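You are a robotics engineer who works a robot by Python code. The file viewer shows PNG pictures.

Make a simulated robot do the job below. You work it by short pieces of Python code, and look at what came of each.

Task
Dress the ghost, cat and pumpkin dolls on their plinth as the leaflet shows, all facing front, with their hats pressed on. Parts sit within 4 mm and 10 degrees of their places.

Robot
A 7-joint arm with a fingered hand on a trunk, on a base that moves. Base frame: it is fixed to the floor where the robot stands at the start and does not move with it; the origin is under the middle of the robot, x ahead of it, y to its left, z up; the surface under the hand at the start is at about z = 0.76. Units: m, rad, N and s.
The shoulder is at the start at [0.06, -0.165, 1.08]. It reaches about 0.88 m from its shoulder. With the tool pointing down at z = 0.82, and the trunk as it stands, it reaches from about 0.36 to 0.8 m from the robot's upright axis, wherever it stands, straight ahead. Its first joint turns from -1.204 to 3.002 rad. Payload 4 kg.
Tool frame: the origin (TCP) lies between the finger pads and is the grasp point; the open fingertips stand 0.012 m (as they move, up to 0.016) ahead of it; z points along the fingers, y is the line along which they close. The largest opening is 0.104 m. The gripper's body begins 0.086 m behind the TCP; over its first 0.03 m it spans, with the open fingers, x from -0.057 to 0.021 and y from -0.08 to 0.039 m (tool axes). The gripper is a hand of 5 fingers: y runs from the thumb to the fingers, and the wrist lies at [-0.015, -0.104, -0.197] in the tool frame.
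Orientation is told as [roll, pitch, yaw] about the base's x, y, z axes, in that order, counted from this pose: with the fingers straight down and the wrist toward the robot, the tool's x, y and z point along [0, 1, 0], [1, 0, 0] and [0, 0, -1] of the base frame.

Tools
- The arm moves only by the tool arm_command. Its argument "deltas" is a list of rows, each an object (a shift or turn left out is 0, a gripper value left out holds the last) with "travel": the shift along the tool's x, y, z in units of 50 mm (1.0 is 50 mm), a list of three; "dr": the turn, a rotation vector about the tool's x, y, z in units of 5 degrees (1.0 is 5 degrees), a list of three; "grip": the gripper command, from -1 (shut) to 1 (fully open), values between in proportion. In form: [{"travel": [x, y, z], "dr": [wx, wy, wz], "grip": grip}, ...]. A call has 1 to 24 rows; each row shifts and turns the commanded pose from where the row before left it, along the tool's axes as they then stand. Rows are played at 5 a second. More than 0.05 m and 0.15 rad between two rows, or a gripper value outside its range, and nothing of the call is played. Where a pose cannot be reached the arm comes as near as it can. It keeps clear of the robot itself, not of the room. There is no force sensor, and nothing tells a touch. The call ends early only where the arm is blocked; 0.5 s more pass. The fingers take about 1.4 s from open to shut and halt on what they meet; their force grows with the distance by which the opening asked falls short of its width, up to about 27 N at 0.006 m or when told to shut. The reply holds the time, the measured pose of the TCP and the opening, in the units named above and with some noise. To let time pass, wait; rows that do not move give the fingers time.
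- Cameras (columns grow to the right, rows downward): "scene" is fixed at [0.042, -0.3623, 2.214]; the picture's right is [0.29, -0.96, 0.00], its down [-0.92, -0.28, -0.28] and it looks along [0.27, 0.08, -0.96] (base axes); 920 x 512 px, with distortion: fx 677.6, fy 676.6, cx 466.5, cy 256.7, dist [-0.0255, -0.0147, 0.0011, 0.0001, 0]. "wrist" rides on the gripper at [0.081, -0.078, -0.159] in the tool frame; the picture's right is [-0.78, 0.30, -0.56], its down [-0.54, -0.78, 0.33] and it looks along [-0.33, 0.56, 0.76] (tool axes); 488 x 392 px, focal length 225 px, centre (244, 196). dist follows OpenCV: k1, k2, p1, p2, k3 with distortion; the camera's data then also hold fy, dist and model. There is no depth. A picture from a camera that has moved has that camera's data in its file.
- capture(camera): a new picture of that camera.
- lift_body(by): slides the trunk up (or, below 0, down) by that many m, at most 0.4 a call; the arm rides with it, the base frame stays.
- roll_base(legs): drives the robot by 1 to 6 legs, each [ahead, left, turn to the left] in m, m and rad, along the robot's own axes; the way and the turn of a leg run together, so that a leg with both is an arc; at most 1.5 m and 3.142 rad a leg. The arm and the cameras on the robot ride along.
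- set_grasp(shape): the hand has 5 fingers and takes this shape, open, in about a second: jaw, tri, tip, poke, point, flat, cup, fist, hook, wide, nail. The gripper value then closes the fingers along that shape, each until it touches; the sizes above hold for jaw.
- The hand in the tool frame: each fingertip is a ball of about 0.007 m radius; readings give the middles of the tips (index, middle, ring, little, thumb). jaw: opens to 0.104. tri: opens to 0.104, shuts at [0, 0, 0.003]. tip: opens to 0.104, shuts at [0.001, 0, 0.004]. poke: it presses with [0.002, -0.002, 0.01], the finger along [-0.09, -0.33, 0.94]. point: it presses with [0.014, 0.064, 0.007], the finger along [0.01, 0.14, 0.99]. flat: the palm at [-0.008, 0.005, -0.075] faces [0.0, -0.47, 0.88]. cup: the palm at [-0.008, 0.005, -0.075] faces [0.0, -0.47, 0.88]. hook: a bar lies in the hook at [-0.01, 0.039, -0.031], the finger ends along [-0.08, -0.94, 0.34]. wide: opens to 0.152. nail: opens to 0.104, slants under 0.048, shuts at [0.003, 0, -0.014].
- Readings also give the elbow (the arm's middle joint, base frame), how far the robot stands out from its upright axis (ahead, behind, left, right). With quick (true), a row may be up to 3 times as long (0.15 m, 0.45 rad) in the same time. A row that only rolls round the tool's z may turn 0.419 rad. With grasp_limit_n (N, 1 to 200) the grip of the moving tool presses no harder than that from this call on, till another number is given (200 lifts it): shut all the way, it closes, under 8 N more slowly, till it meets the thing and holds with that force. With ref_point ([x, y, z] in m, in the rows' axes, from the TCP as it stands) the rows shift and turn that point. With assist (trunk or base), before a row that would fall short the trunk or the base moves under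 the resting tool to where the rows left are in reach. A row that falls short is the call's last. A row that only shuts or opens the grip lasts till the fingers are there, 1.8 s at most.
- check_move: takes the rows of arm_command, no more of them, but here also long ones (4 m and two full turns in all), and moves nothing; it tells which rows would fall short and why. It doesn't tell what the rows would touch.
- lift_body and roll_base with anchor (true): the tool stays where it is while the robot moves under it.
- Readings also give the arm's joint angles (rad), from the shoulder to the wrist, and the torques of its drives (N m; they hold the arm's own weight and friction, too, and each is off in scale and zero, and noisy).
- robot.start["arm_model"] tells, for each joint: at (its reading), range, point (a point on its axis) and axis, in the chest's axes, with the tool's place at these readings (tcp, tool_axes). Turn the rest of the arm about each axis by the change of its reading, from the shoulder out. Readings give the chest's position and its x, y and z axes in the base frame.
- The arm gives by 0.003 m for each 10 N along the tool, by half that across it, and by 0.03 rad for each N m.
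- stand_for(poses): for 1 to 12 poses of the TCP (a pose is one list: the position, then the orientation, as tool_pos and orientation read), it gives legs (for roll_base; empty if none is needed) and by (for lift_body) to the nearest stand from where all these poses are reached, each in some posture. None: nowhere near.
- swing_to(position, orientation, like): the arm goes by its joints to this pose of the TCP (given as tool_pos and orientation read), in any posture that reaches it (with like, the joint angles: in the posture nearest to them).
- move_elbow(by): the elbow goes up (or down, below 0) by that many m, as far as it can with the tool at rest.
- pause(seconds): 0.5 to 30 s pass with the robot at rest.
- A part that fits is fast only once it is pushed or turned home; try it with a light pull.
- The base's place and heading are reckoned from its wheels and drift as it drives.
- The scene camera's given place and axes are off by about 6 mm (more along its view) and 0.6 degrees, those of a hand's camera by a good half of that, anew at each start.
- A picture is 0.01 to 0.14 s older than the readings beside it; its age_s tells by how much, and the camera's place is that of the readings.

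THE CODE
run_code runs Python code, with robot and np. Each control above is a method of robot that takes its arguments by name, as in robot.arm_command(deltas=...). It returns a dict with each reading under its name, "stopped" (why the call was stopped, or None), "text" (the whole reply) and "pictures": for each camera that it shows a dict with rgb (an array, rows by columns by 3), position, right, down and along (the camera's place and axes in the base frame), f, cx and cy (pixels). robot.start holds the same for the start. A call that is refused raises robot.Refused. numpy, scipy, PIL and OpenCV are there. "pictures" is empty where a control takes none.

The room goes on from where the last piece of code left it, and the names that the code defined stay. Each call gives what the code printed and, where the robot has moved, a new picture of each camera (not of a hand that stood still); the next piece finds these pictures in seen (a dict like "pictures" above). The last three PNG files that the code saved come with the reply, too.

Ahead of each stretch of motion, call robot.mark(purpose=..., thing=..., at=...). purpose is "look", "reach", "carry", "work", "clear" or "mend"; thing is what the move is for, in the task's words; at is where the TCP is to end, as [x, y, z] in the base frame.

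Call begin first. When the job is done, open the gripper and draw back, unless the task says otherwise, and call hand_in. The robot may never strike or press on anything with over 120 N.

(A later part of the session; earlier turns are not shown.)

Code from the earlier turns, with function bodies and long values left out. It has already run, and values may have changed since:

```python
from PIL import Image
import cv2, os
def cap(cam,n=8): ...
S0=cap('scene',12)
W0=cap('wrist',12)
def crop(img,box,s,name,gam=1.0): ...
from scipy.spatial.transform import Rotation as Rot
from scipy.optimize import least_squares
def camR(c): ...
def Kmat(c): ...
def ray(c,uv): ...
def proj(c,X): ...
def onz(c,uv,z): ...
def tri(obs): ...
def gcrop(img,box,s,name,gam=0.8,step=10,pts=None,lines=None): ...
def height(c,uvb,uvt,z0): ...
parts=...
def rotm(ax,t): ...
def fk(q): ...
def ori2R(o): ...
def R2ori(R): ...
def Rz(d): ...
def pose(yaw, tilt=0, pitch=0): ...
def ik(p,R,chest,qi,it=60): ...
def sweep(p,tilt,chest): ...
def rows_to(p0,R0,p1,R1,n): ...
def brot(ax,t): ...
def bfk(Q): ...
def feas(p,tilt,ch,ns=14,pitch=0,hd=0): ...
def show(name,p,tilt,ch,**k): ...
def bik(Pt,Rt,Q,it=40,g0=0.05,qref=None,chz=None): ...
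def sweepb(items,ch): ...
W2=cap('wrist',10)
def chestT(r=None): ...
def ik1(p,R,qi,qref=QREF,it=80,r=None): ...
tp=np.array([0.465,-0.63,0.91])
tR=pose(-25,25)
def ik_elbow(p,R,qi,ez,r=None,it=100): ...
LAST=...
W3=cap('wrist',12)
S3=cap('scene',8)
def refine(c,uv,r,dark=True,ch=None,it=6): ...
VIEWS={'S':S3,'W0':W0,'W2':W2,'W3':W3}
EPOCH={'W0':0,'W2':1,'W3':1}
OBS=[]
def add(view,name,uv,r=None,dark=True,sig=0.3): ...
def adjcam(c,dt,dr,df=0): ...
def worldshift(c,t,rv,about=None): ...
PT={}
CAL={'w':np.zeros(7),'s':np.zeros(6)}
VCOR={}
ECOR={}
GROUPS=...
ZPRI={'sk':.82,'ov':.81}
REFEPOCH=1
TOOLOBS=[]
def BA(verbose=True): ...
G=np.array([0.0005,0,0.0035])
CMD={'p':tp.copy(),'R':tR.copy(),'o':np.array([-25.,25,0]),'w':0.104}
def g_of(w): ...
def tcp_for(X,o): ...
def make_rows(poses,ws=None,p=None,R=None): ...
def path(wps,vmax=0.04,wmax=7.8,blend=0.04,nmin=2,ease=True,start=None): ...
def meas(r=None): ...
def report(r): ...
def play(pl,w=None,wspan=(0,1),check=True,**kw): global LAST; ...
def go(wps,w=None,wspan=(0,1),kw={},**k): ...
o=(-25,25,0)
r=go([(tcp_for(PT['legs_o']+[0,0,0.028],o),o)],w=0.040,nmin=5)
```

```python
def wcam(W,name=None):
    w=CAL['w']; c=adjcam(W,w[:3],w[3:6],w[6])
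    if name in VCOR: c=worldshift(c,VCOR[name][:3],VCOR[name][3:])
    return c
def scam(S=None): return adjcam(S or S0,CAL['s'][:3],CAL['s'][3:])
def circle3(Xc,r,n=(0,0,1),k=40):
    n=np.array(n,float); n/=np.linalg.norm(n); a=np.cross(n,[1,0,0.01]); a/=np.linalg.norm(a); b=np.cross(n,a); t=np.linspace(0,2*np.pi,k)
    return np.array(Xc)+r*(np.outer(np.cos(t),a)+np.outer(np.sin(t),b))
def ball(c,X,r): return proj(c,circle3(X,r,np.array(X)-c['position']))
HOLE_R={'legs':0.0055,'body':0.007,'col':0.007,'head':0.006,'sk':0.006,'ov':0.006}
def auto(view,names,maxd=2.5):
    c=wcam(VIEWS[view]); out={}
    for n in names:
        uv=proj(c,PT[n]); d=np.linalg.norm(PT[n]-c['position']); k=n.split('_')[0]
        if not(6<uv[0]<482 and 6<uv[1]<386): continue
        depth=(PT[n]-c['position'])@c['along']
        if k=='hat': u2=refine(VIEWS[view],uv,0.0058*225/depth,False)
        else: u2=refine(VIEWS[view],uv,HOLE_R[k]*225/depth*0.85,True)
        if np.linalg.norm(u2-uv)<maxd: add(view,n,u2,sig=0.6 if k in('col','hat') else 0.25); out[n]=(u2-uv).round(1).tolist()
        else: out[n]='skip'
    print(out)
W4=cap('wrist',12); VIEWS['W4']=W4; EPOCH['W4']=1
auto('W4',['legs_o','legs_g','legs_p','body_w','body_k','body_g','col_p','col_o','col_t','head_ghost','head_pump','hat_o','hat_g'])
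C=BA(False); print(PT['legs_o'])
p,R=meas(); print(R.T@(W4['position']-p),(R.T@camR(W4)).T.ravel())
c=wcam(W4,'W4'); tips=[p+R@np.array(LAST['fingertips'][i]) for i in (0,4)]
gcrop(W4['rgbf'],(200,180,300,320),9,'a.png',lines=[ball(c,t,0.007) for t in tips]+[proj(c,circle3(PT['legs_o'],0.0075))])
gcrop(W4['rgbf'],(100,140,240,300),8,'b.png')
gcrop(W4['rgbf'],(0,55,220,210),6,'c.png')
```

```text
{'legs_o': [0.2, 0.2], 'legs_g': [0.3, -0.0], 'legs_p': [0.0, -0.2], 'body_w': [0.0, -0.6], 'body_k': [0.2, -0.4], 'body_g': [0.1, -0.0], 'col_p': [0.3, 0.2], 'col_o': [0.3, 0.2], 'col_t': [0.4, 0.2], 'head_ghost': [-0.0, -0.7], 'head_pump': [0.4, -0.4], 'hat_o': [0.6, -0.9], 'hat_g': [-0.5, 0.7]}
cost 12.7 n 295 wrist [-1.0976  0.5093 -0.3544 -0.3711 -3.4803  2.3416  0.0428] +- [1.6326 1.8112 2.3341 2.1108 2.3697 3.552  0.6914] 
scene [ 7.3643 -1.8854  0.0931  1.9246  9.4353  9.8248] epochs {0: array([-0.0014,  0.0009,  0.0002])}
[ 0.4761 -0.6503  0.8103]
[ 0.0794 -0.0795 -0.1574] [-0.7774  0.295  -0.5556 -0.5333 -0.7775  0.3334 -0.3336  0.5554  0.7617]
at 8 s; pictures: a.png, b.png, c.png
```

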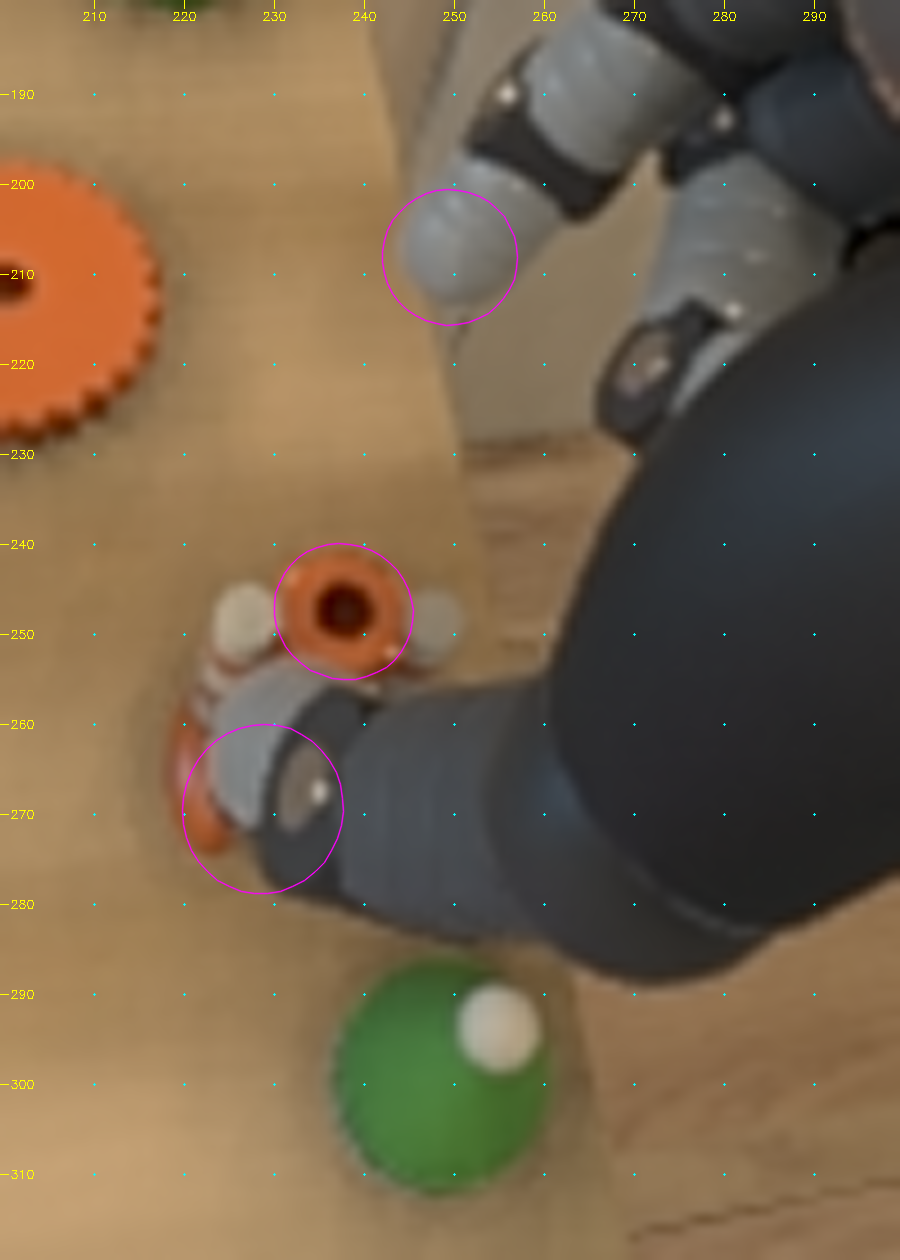

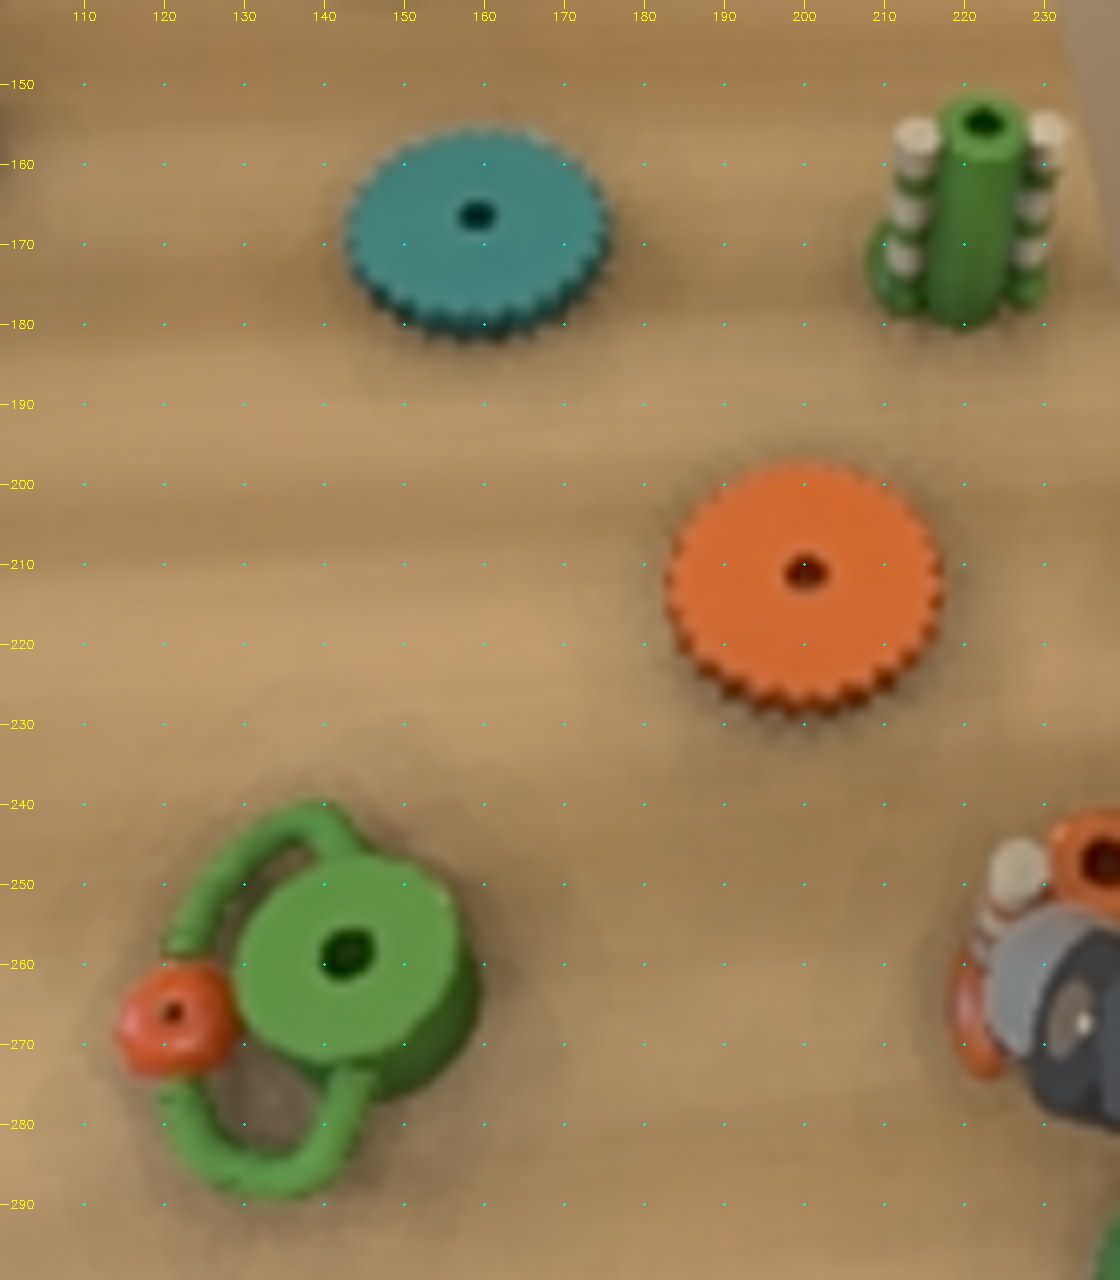

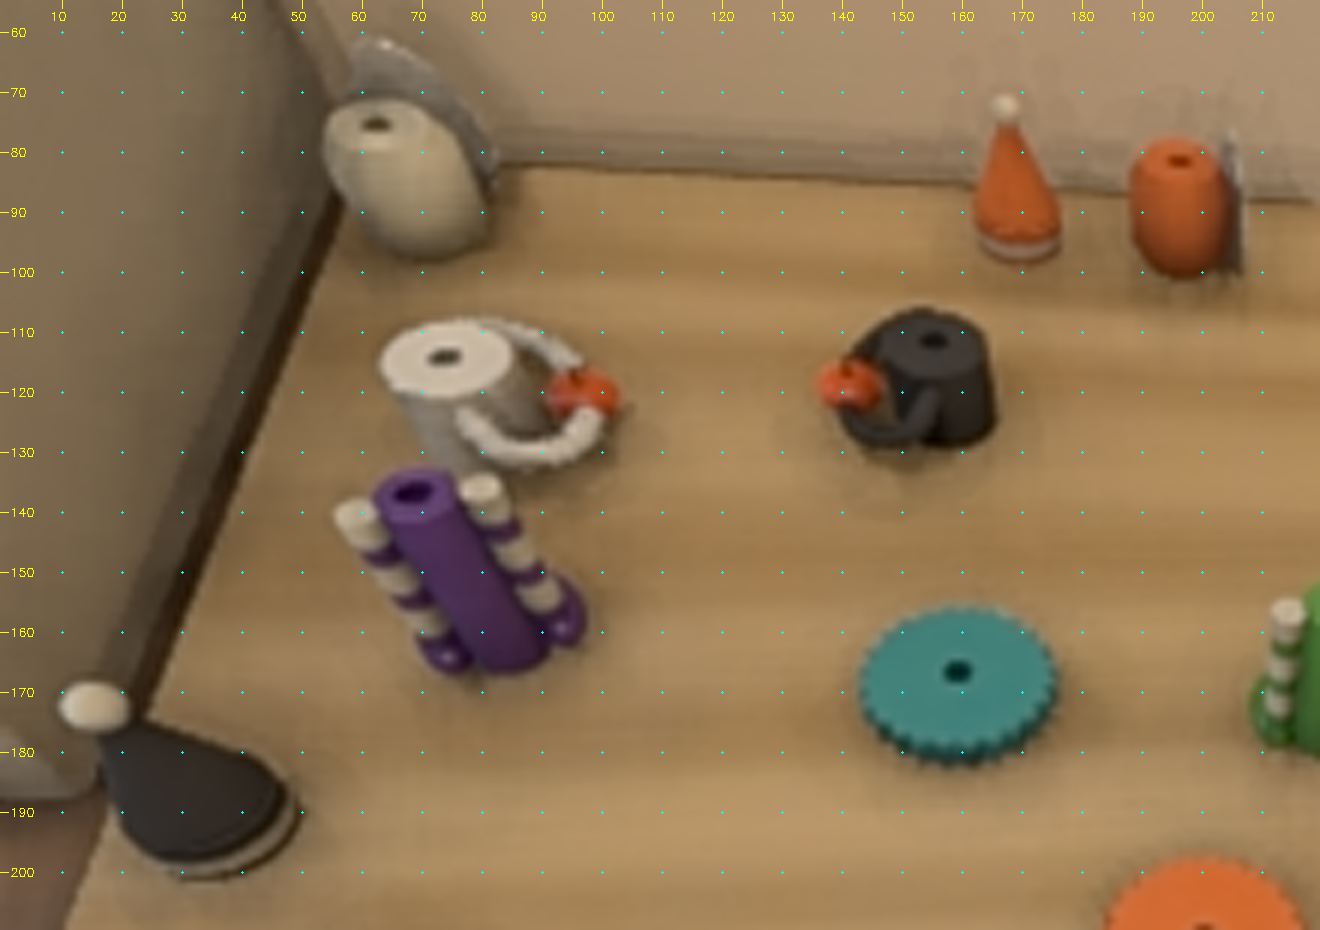

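```python
r=robot.pause(seconds=0.5); LAST=r; report(r)
W4b=cap('wrist',10)
p,R=meas(); print(R.T@(W4b['position']-p),(R.T@camR(W4b)).T.ravel()); print(W4b['position']-W4['position'],W4b['along']-W4['along'],np.abs(W4b['rgbf']-W4['rgbf']).mean())
print('hole px',refine(W4,(237.8,247.3),4.5),refine(W4b,(237.8,247.3),4.5))
c=wcam(W4b); tips=[p+R@np.array(LAST['fingertips'][i]) for i in (0,4)]
gcrop(W4b['rgbf'],(205,185,285,290),11,'a.png',lines=[ball(c,t,0.007) for t in tips]+[proj(c,circle3(PT['legs_o'],0.007)),proj(c,circle3(PT['legs_o'],0.0035))])
print(robot.check_move(deltas=[{'travel':[0,0,0]}])['text'],tips)
```

```text
t 8.9 stopped None pos [ 0.4766 -0.6509  0.8414] err mm [0.8 1.  0.4] rot err mrad [ 3. -2.  0.] w 0.0378 
  q [-0.55, 1.269, 0.529, 1.47, 1.634, -0.794, 0.195] elbow [0.0363, -0.5951, 1.0396] tq [6.43, 10.38, 8.25, 3.13, 0.38, 1.1, 0.01] tips [0.0011, 0.0254, 0.0037] [0.0002, -0.0263, 0.0029] trunk [-0.625, 0.285]
[ 0.0795 -0.0795 -0.1574] [-0.7774  0.2946 -0.5558 -0.5332 -0.7774  0.3337 -0.3338  0.5557  0.7614]
[0.     0.0001 0.    ] [ 0.0001 -0.0004  0.0002] 1.8209482
hole px [237.7163 247.3479] [238.0105 246.7567]
every row is in reach
fingertips at the last pose, as now bent (base frame): [[0.5, -0.66, 0.838], [0.46, -0.676, 0.881], [0.45, -0.691, 0.88], [0.444, -0.702, 0.882], [0.453, -0.64, 0.838]] [array([ 0.5007, -0.6593,  0.8385]), array([ 0.4534, -0.6385,  0.8388])]
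at 9 s; pictures: scene, wrist, a.png
```

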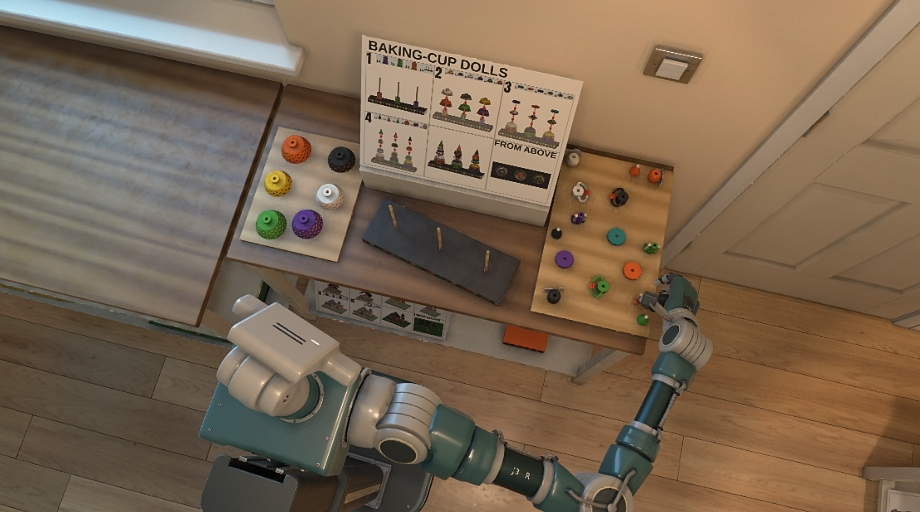

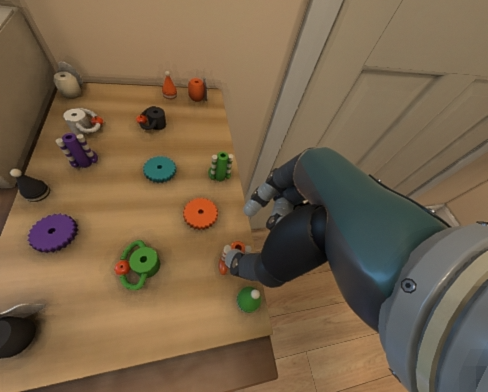

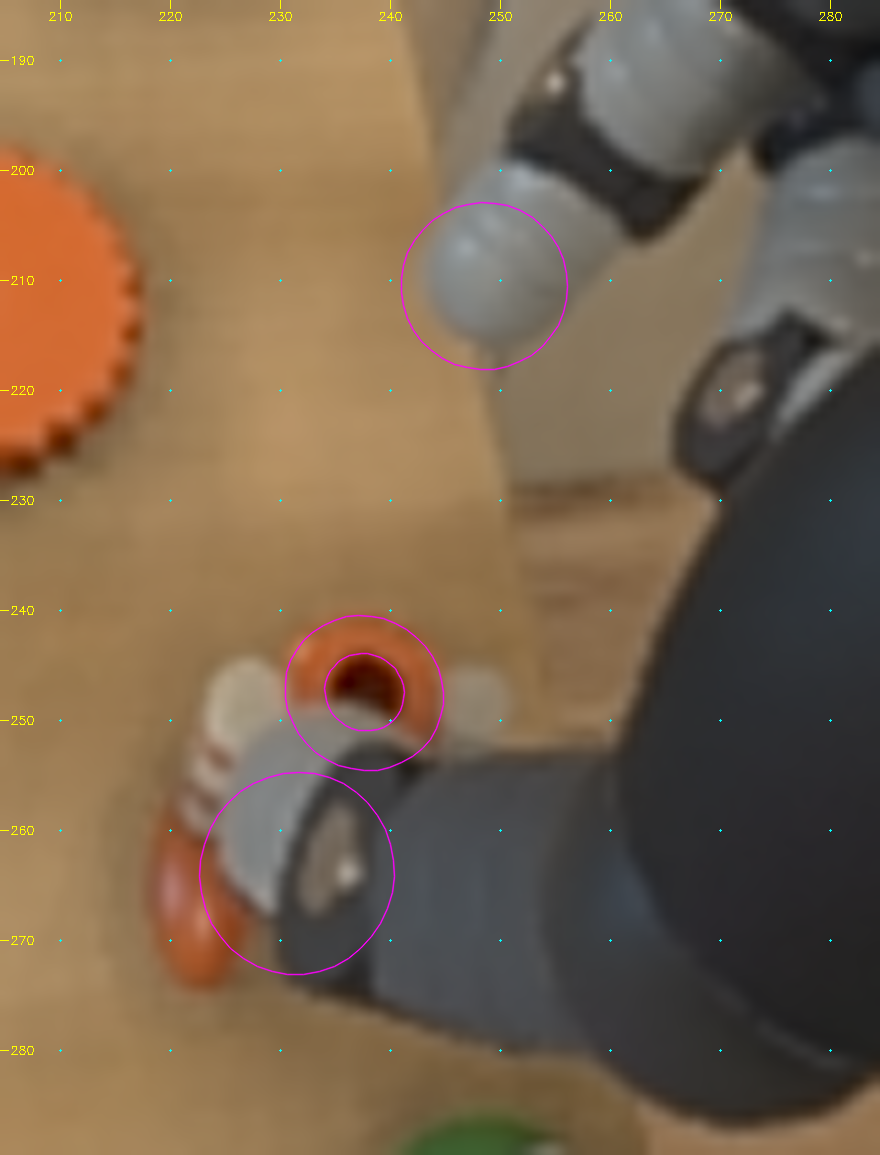

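```python
MOUNT={'position':np.array([0.081,-0.0795,-0.158]),'right':np.array([-0.7757,0.2957,-0.5576]),'down':np.array([-0.5352,-0.7763,0.3330]),'along':np.array([-0.3344,0.5566,0.7605]),'f':224.9,'cx':244.,'cy':196.}
def mcam(): w=CAL['w']; return adjcam(MOUNT,w[:3],w[3:6],w[6])
m=mcam()
a=gcrop(W3['rgbf'],(245,160,295,200),14,None,lines=[ball(m,[0.0003,0.0578,0.0025],0.007)])
b=gcrop(W3['rgbf'],(200,275,250,320),14,None,lines=[ball(m,[0.0002,-0.06,0.0012],0.007)])
c_=gcrop(W4b['rgbf'],(230,190,280,230),14,None,lines=[ball(m,[0.0011,0.0254,0.0037],0.007)])
d=gcrop(W4b['rgbf'],(212,240,262,285),14,None,lines=[ball(m,[0.0002,-0.0263,0.0029],0.007)])
Image.fromarray(np.vstack([np.hstack([a,c_]),np.hstack([b,d])])).save('a.png')
print(W4['position']-W3['position'])
```

```text
[ 0.0105 -0.0222 -0.0692]
at 9 s; pictures: a.png
```

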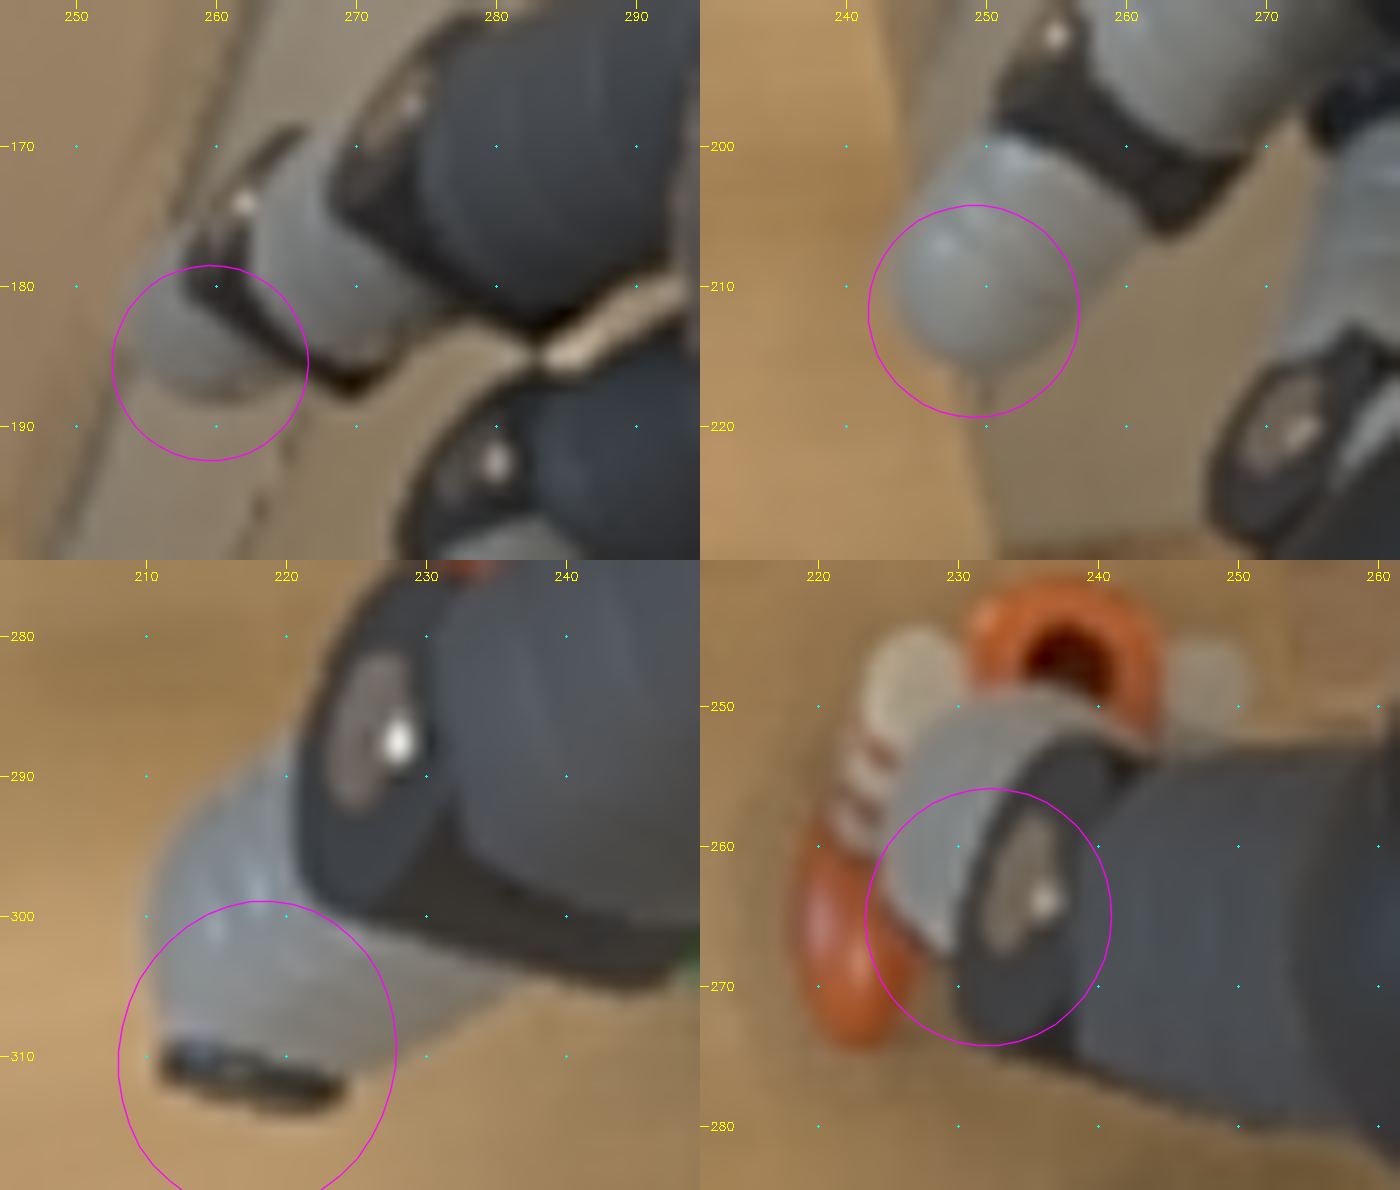

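```python
Rc_=pose(-25,25)
for W,pc in [(W3,tp),(W4b,CMD['p'])]: print(Rc_.T@(W['position']-pc),(Rc_.T@camR(W)).T.ravel())
MOUNT['position']=np.array([0.081,-0.0785,-0.158])
Rm=camR(MOUNT); MOUNT['right'],MOUNT['down'],MOUNT['along']=Rm.T
def toolpose(W,name=None):
    c=W if name not in VCOR else worldshift(W,VCOR[name][:3],VCOR[name][3:])
    R=camR(c)@camR(MOUNT).T; return c['position']-R@MOUNT['position'],R
p,R=toolpose(W4b); print('tool by camera - cmd',(p-CMD['p'])*1e3,Rot.from_matrix(R@CMD['R'].T).as_rotvec()*1e3)
# facing of the legs from the two white leg tops
def facing_from_pair(c,uvA,uvB,z):
    A=onz(c,uvA,z);B=onz(c,uvB,z); d=B-A; return np.degrees(np.arctan2(d[1],d[0])),np.linalg.norm(d),(A+B)/2
c=wcam(W4,'W4')
for z in (0.8103,0.808,0.806):
    print(z,facing_from_pair(c,(226.8,248.2),(247.9,248.9),z),facing_from_pair(c,(214,156),(230.3,155.5),z),facing_from_pair(c,(58.8,140.2),(79.9,136),z))
print(PT['legs_o'],PT['legs_g'],PT['legs_p'],np.degrees(np.arctan2(*(PT['pegR']-PT['pegL'])[[1,0]])))
G=np.array([0.0,0.003,0.0035])
o=(-25,25,0)
r=go([(tcp_for(PT['legs_o']+[0,0,-0.009],o),o)],w=0.034,nmin=4)
```

```text
[ 0.0805 -0.0792 -0.1575] [-0.778   0.2951 -0.5547 -0.5329 -0.7776  0.3338 -0.3328  0.5553  0.7622]
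[ 0.0801 -0.0795 -0.1575] [-0.7792  0.2947 -0.5531 -0.5325 -0.7768  0.3362 -0.3306  0.5565  0.7622]
tool by camera - cmd [-0.7487  0.7473 -0.8335] [ 5.3058 -2.2451 -1.0393]
0.8103 (np.float64(-96.10068381733026), np.float64(0.020426341661534248), array([ 0.4748, -0.6499,  0.8103])) (np.float64(-86.44459892269113), np.float64(0.02009692319056753), array([ 0.5923, -0.6446,  0.8103])) (np.float64(-68.55498920147646), np.float64(0.02026301617715784), array([ 0.6147, -0.4758,  0.8103]))
0.808 (np.float64(-96.10068381733032), np.float64(0.02065328905679562), array([ 0.4756, -0.6503,  0.808 ])) (np.float64(-86.4445989226911), np.float64(0.0203202105734206), array([ 0.5944, -0.645 ,  0.808 ])) (np.float64(-68.55498920147633), np.float64(0.020488148940417394), array([ 0.617 , -0.4743,  0.808 ]))
0.806 (np.float64(-96.10068381733035), np.float64(0.020850634617892477), array([ 0.4763, -0.6507,  0.806 ])) (np.float64(-86.44459892269138), np.float64(0.02051437351503206), array([ 0.5962, -0.6453,  0.806 ])) (np.float64(-68.55498920147635), np.float64(0.020683916560643167), array([ 0.619, -0.473,  0.806]))
[ 0.4761 -0.6503  0.8103] [ 0.5938 -0.6451  0.8102] [ 0.6169 -0.4741  0.8102] -99.66922638891862
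t 10.1 stopped None pos [ 0.4729 -0.6515  0.8039] err mm [ 0.2 -1.1 -0.5] rot err mrad [ 5.  1. -2.] w 0.0361 
  q [-0.499, 1.241, 0.412, 1.438, 1.648, -0.724, 0.145] elbow [0.0356, -0.59, 1.0296] tq [6.14, 10.63, 8.31, 3.63, 0.32, 1.25, 0.05] tips [0.0002, 0.0237, 0.0041] [-0.0009, -0.0237, 0.0032] trunk [-0.625, 0.285]
at 10 s; pictures: scene, wrist
```

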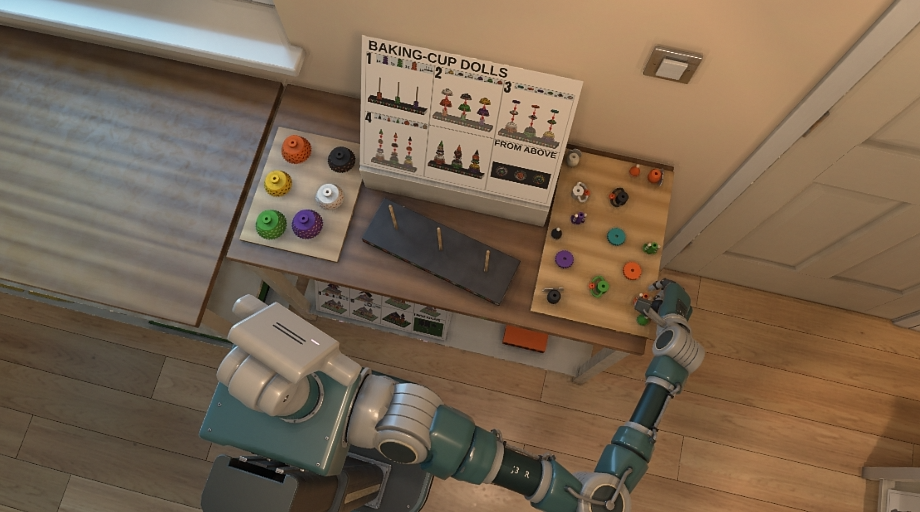

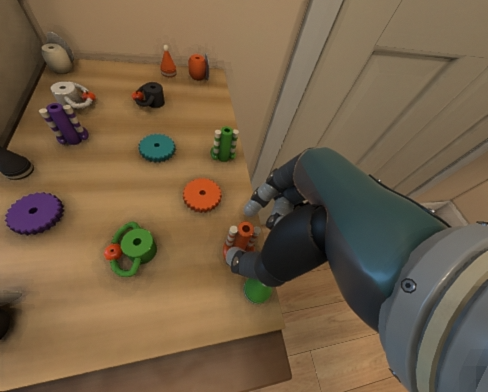

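```python
W5=cap('wrist',12); VIEWS['W5']=W5; EPOCH['W5']=1
auto('W5',['legs_o','legs_g','legs_p','body_w','body_k','body_g','col_p','col_o','col_t','head_ghost','head_pump','hat_o'])
C=BA(False); print(PT['legs_o'],VCOR['W5']*1e3,VCOR['W4']*1e3)
p,R=toolpose(W5,'W5'); print('tool by camera - cmd',(p-CMD['p'])*1e3,Rot.from_matrix(R@CMD['R'].T).as_rotvec()*1e3)
c=wcam(W5,'W5'); X=PT['legs_o']; print('hole in tool',R.T@(X-p))
yv=R[:,1]; Xg=X+[0,0,-0.009]
gcrop(W5['rgbf'],(205,190,290,290),12,'a.png',lines=[proj(c,circle3(X,0.007)),proj(c,circle3(Xg,0.007)),proj(c,[Xg-yv*0.03,Xg+yv*0.03]),ball(c,Xg+yv*0.0237,0.0065),ball(c,Xg-yv*0.0237,0.007)])
```

```text
{'legs_o': [0.0, -1.0], 'legs_g': [-0.2, -1.0], 'legs_p': [-0.8, -1.4], 'body_w': [-0.6, -1.1], 'body_k': [-0.3, -0.8], 'body_g': [-0.6, -1.2], 'col_p': [-0.9, -0.8], 'col_o': [-0.3, -0.7], 'col_t': [-0.4, -0.6], 'head_ghost': [-0.6, -1.0], 'head_pump': [-0.3, -0.7], 'hat_o': [-0.6, -0.6]}
cost 15.5 n 325 wrist [-1.316   1.2468 -0.3337  0.7023 -3.2195  1.8521  0.0061] +- [1.6011 1.7827 2.3346 1.9386 2.3158 3.4706 0.6898] 
scene [ 7.8778 -0.9253  1.8905  2.236   9.2475  9.0533] epochs {0: array([-0.0014,  0.0007, -0.0001])}
[ 0.4757 -0.65    0.8109] [-0.2431 -0.0394 -0.3596 -0.5109  0.3302 -0.1899] [0.3037 0.1286 0.1078 0.1209 0.3358 0.7881]
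tool by camera - cmd [-1.0213  1.0596 -0.2322] [6.5489 0.7002 0.3824]
hole in tool [ 0.0038  0.0039 -0.0056]
at 10 s; pictures: a.png
```

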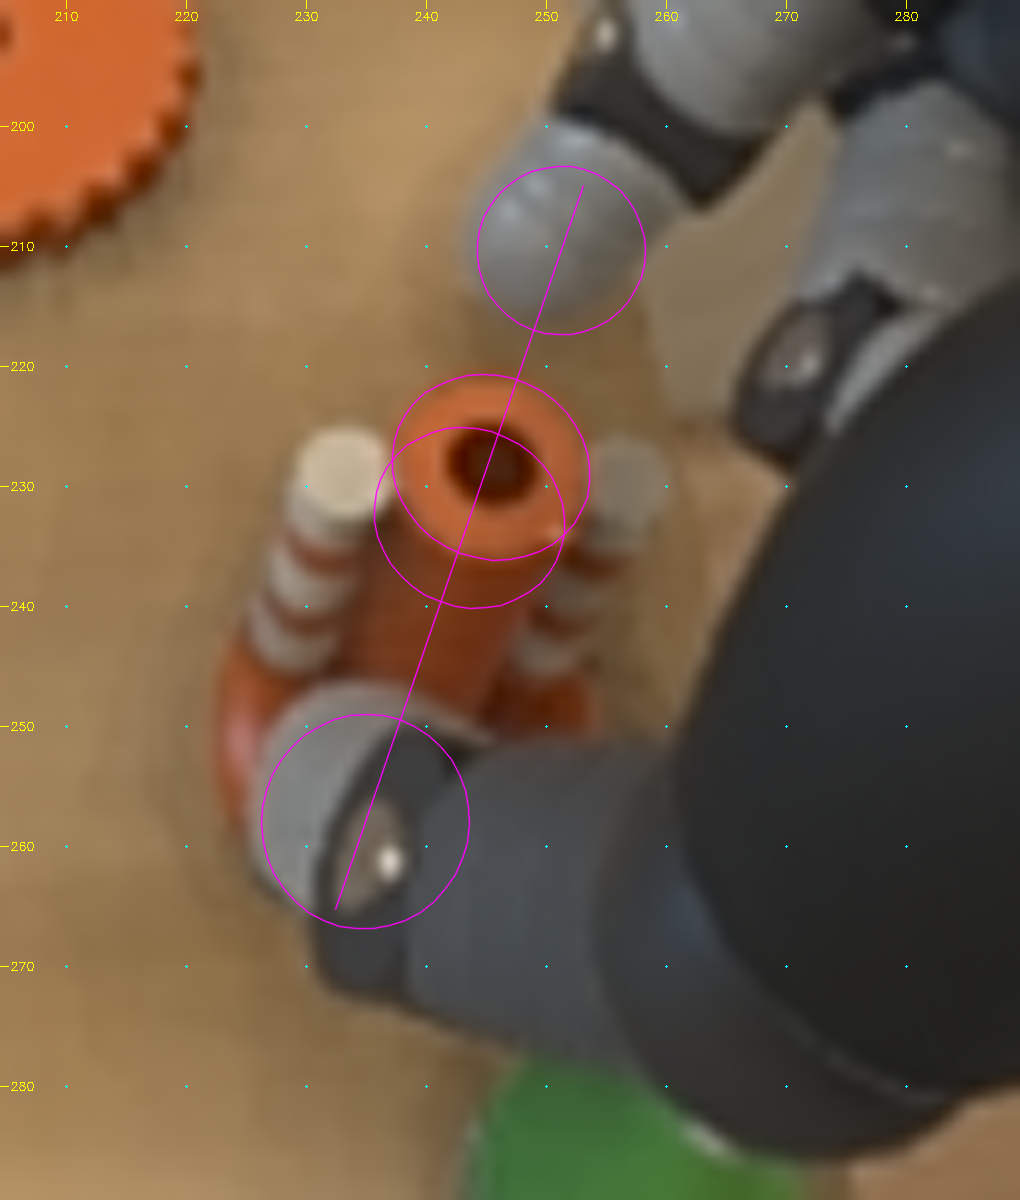

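```python
def close(n=8):
    global LAST
    r=robot.arm_command(deltas=[{'grip':-1}],grasp_limit_n=n); LAST=r; CMD['w']=0.0; report(r); return r
r=close(8)
```

```text
t 12.2 stopped None pos [ 0.4728 -0.6516  0.8042] err mm [ 0.1 -1.2 -0.2] rot err mrad [ 3. -2.  1.] w 0.0107 
  q [-0.499, 1.241, 0.414, 1.438, 1.646, -0.724, 0.145] elbow [0.0356, -0.59, 1.0296] tq [6.61, 10.73, 8.01, 3.19, 0.41, 1.1, 0.02] tips [0.0011, 0.0103, 0.0035] [0.0003, -0.0129, 0.0028] trunk [-0.625, 0.285]
at 12 s; pictures: scene, wrist
```

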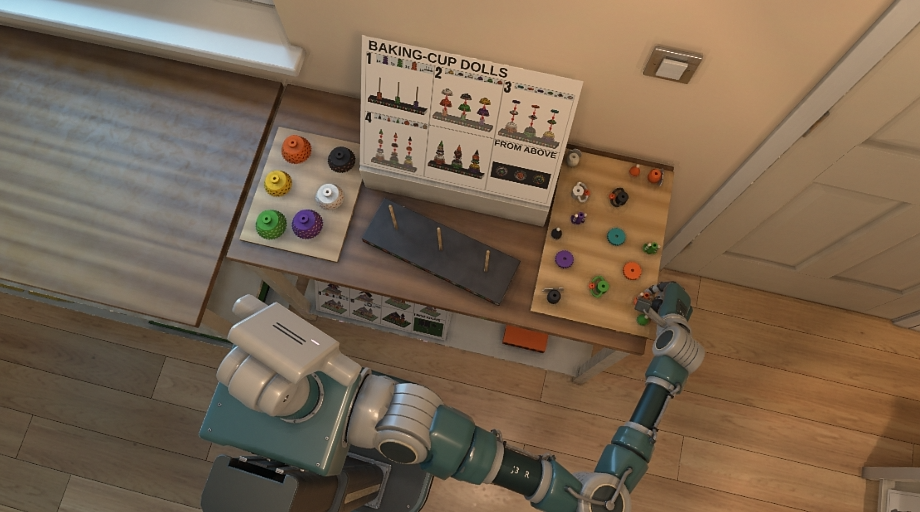

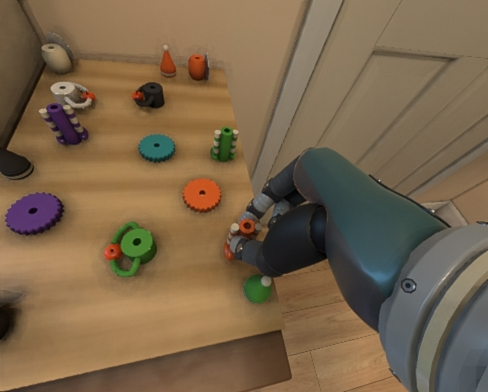

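```python
W6=cap('wrist',12)
c=wcam(W6)
gcrop(W6['rgbf'],(205,190,290,290),12,'a.png',lines=[proj(c,circle3(X,0.007))])
print(W6['position']-W5['position'],refine(W6,proj(c,X),4.5),refine(W5,proj(c,X),4.5))
```

```text
[0.     0.0001 0.0002] [246.7545 225.1943] [245.5961 228.2801]
at 12 s; pictures: a.png
```

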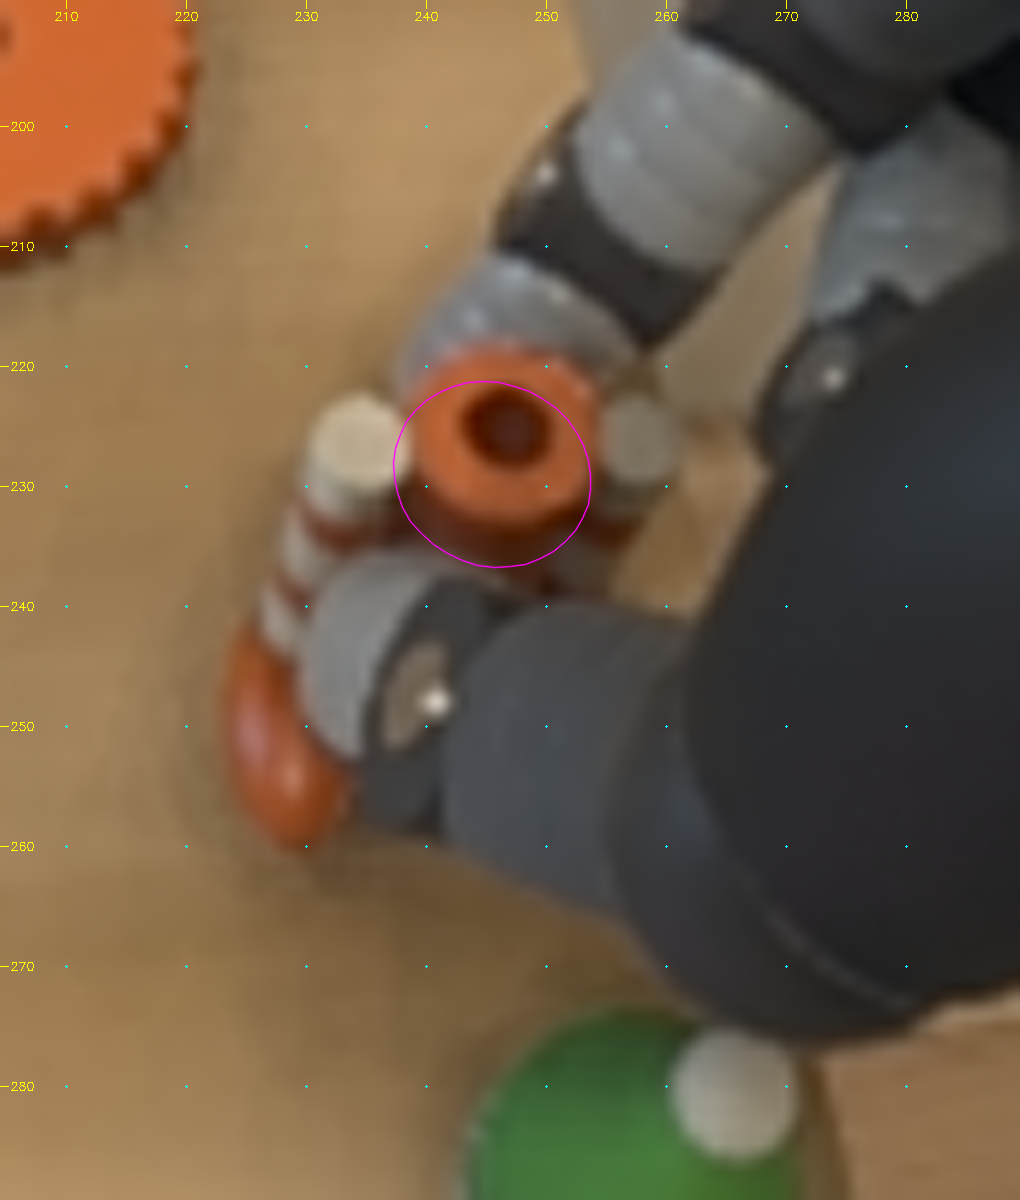

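```python
def shift_of(A,B,box,init=(0,0),mask=None):
    # shift of patch box from picture A to picture B, gain/offset free
    x0,y0,x1,y1=box; X,Y=np.meshgrid(np.arange(x0,x1+.01,.5),np.arange(y0,y1+.01,.5)); X=X.astype(np.float32);Y=Y.astype(np.float32)
    from scipy.ndimage import map_coordinates as mc
    a=np.stack([mc(A['rgbf'][...,k],[Y,X],order=3) for k in range(3)],-1)
    def f(x):
        b=np.stack([mc(B['rgbf'][...,k],[Y+x[1],X+x[0]],order=3) for k in range(3)],-1); d=(b*x[2]+x[3]-a)
        return (d[mask] if mask is not None else d).ravel()
    s=least_squares(f,[*init,1,0],diff_step=None,loss='soft_l1',f_scale=5,x_scale=[1,1,.1,10]); return s.x[:2].round(2),round(float(np.sqrt(np.mean(s.fun**2))),1)
print('collar',shift_of(W5,W6,(195,185,222,212)))
print('leg top',shift_of(W5,W6,(228,224,236,234),(1,-3)))
print('leg low',shift_of(W5,W6,(223,238,229,245),(0.5,-1)))
print('foot',shift_of(W5,W6,(220,244,225,256),(0.5,-1)))
a=gcrop(W5['rgbf'],(215,215,265,268),13,None,step=5); b=gcrop(W6['rgbf'],(215,215,265,268),13,None,step=5)
Image.fromarray(np.hstack([a,b])).save('a.png')
```

```text
collar (array([-0.09,  0.03]), 4.0)
leg top (array([ 1.22, -2.34]), 6.0)
leg low (array([ 0.66, -1.13]), 10.9)
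foot (array([ 0.67, -0.93]), 3.8)
at 12 s; pictures: a.png
```

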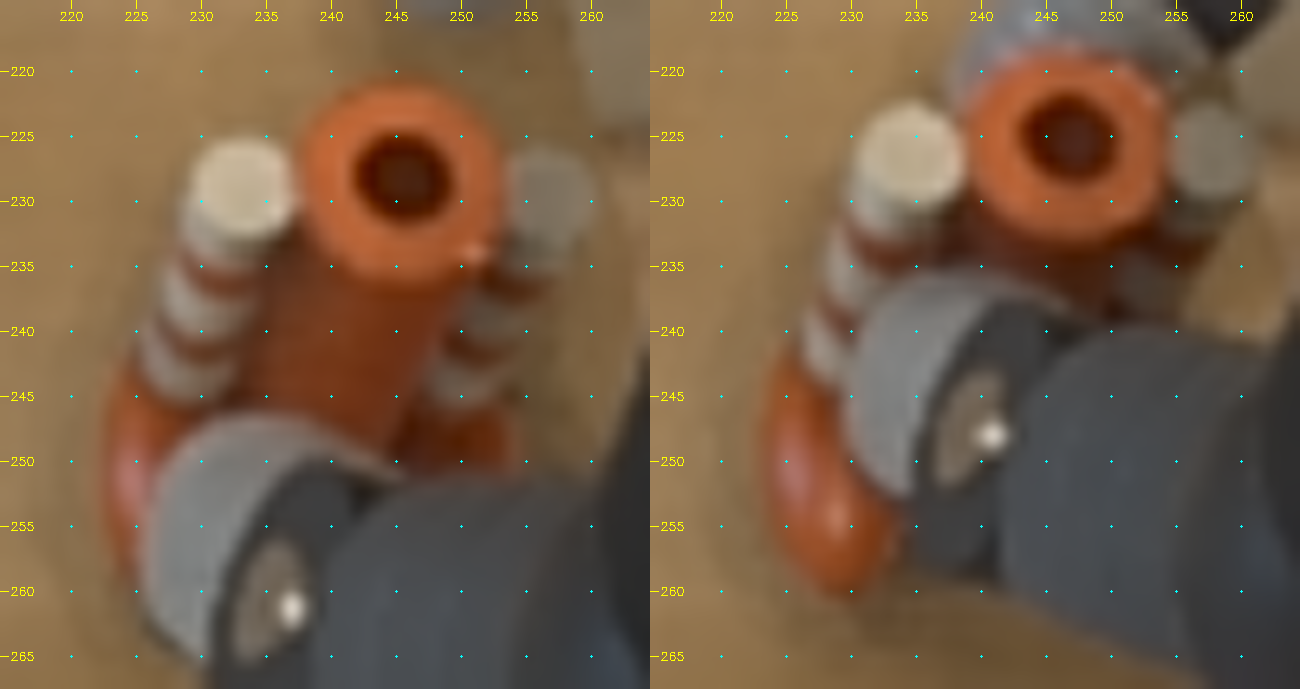

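```python
p0=CMD['p'].copy(); o1=(-25,25,0); o2=(-29,25,0)
pre=np.array([PT['pegL'][0]-0.010,PT['pegL'][1]-0.040,0.985])
robot.mark(purpose='carry',thing='orange legs',at=[0.478,-0.088,0.82])
r=go([(p0+[0,0,0.09],o1),(np.array([0.47,-0.45,0.995]),(-27,25,0)),(pre,o2)],vmax=0.042,blend=0.06)
```

```text
t 16.3 stopped None pos [ 0.4686 -0.1284  0.9848] err mm [-1.  -0.4 -0.2] rot err mrad [5. 3. 4.] w 0.0097 
  q [-0.925, 2.524, 1.018, 2.386, 1.03, -1.227, 2.541] elbow [0.3046, -0.4514, 1.2959] tq [16.06, 0.75, 5.25, -2.68, -0.98, -0.22, -0.04] tips [0.0023, 0.01, 0.004] [0.002, -0.0126, 0.0032] trunk [-0.625, 0.285]
at 16 s; pictures: scene, wrist
```

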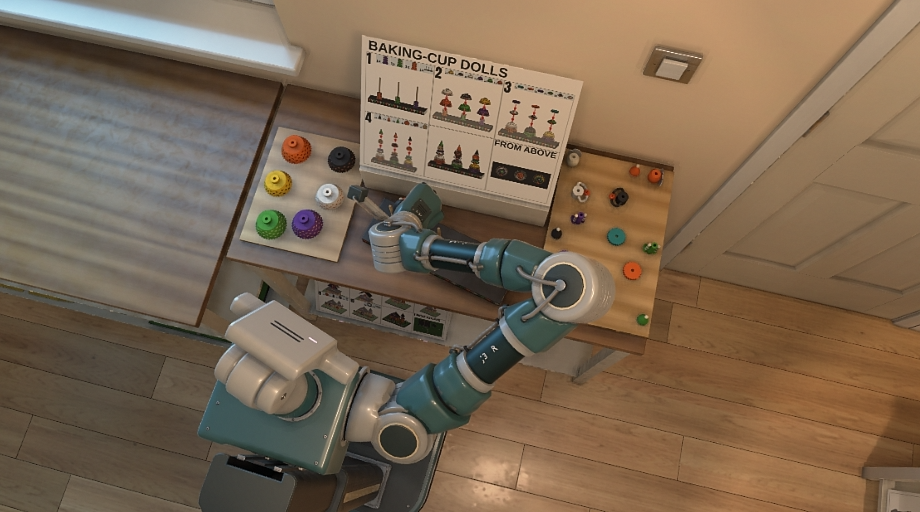

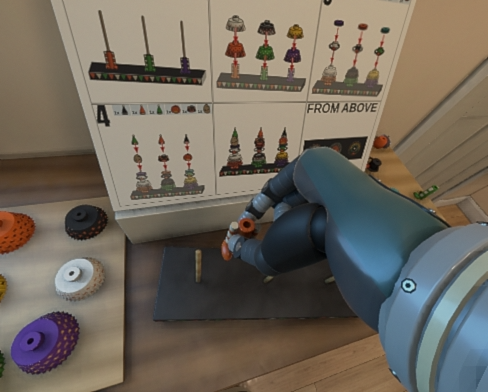

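```python
W7=cap('wrist',14); VIEWS['W7']=W7; EPOCH['W7']=1
c=wcam(W7)
print('leg top',shift_of(W6,W7,(231,223,238,230)),'hole',refine(W7,(246.7,225.2),4.5))
a=gcrop(W6['rgbf'],(215,215,265,268),13,None,step=5); b=gcrop(W7['rgbf'],(215,215,265,268),13,None,step=5)
Image.fromarray(np.hstack([a,b])).save('a.png')
gcrop(W7['rgbf'],(150,200,270,320),10,'b.png',pts=[proj(c,PT['pegL']),proj(c,PT['pegL0'])])
gcrop(W7['rgbf'],(0,0,488,392),2.7,'c.png',step=20,pts=[proj(c,PT[k]) for k in ('pegL','pegL0','pegM','pegM0','plFL','plBL','sk_o','sk_g','sk_p','ov_w','ov_k','ov_y')])
```

```text
leg top (array([-0.39, -1.74]), 13.4) hole [246.1828 224.1167]
at 16 s; pictures: a.png, b.png, c.png
```

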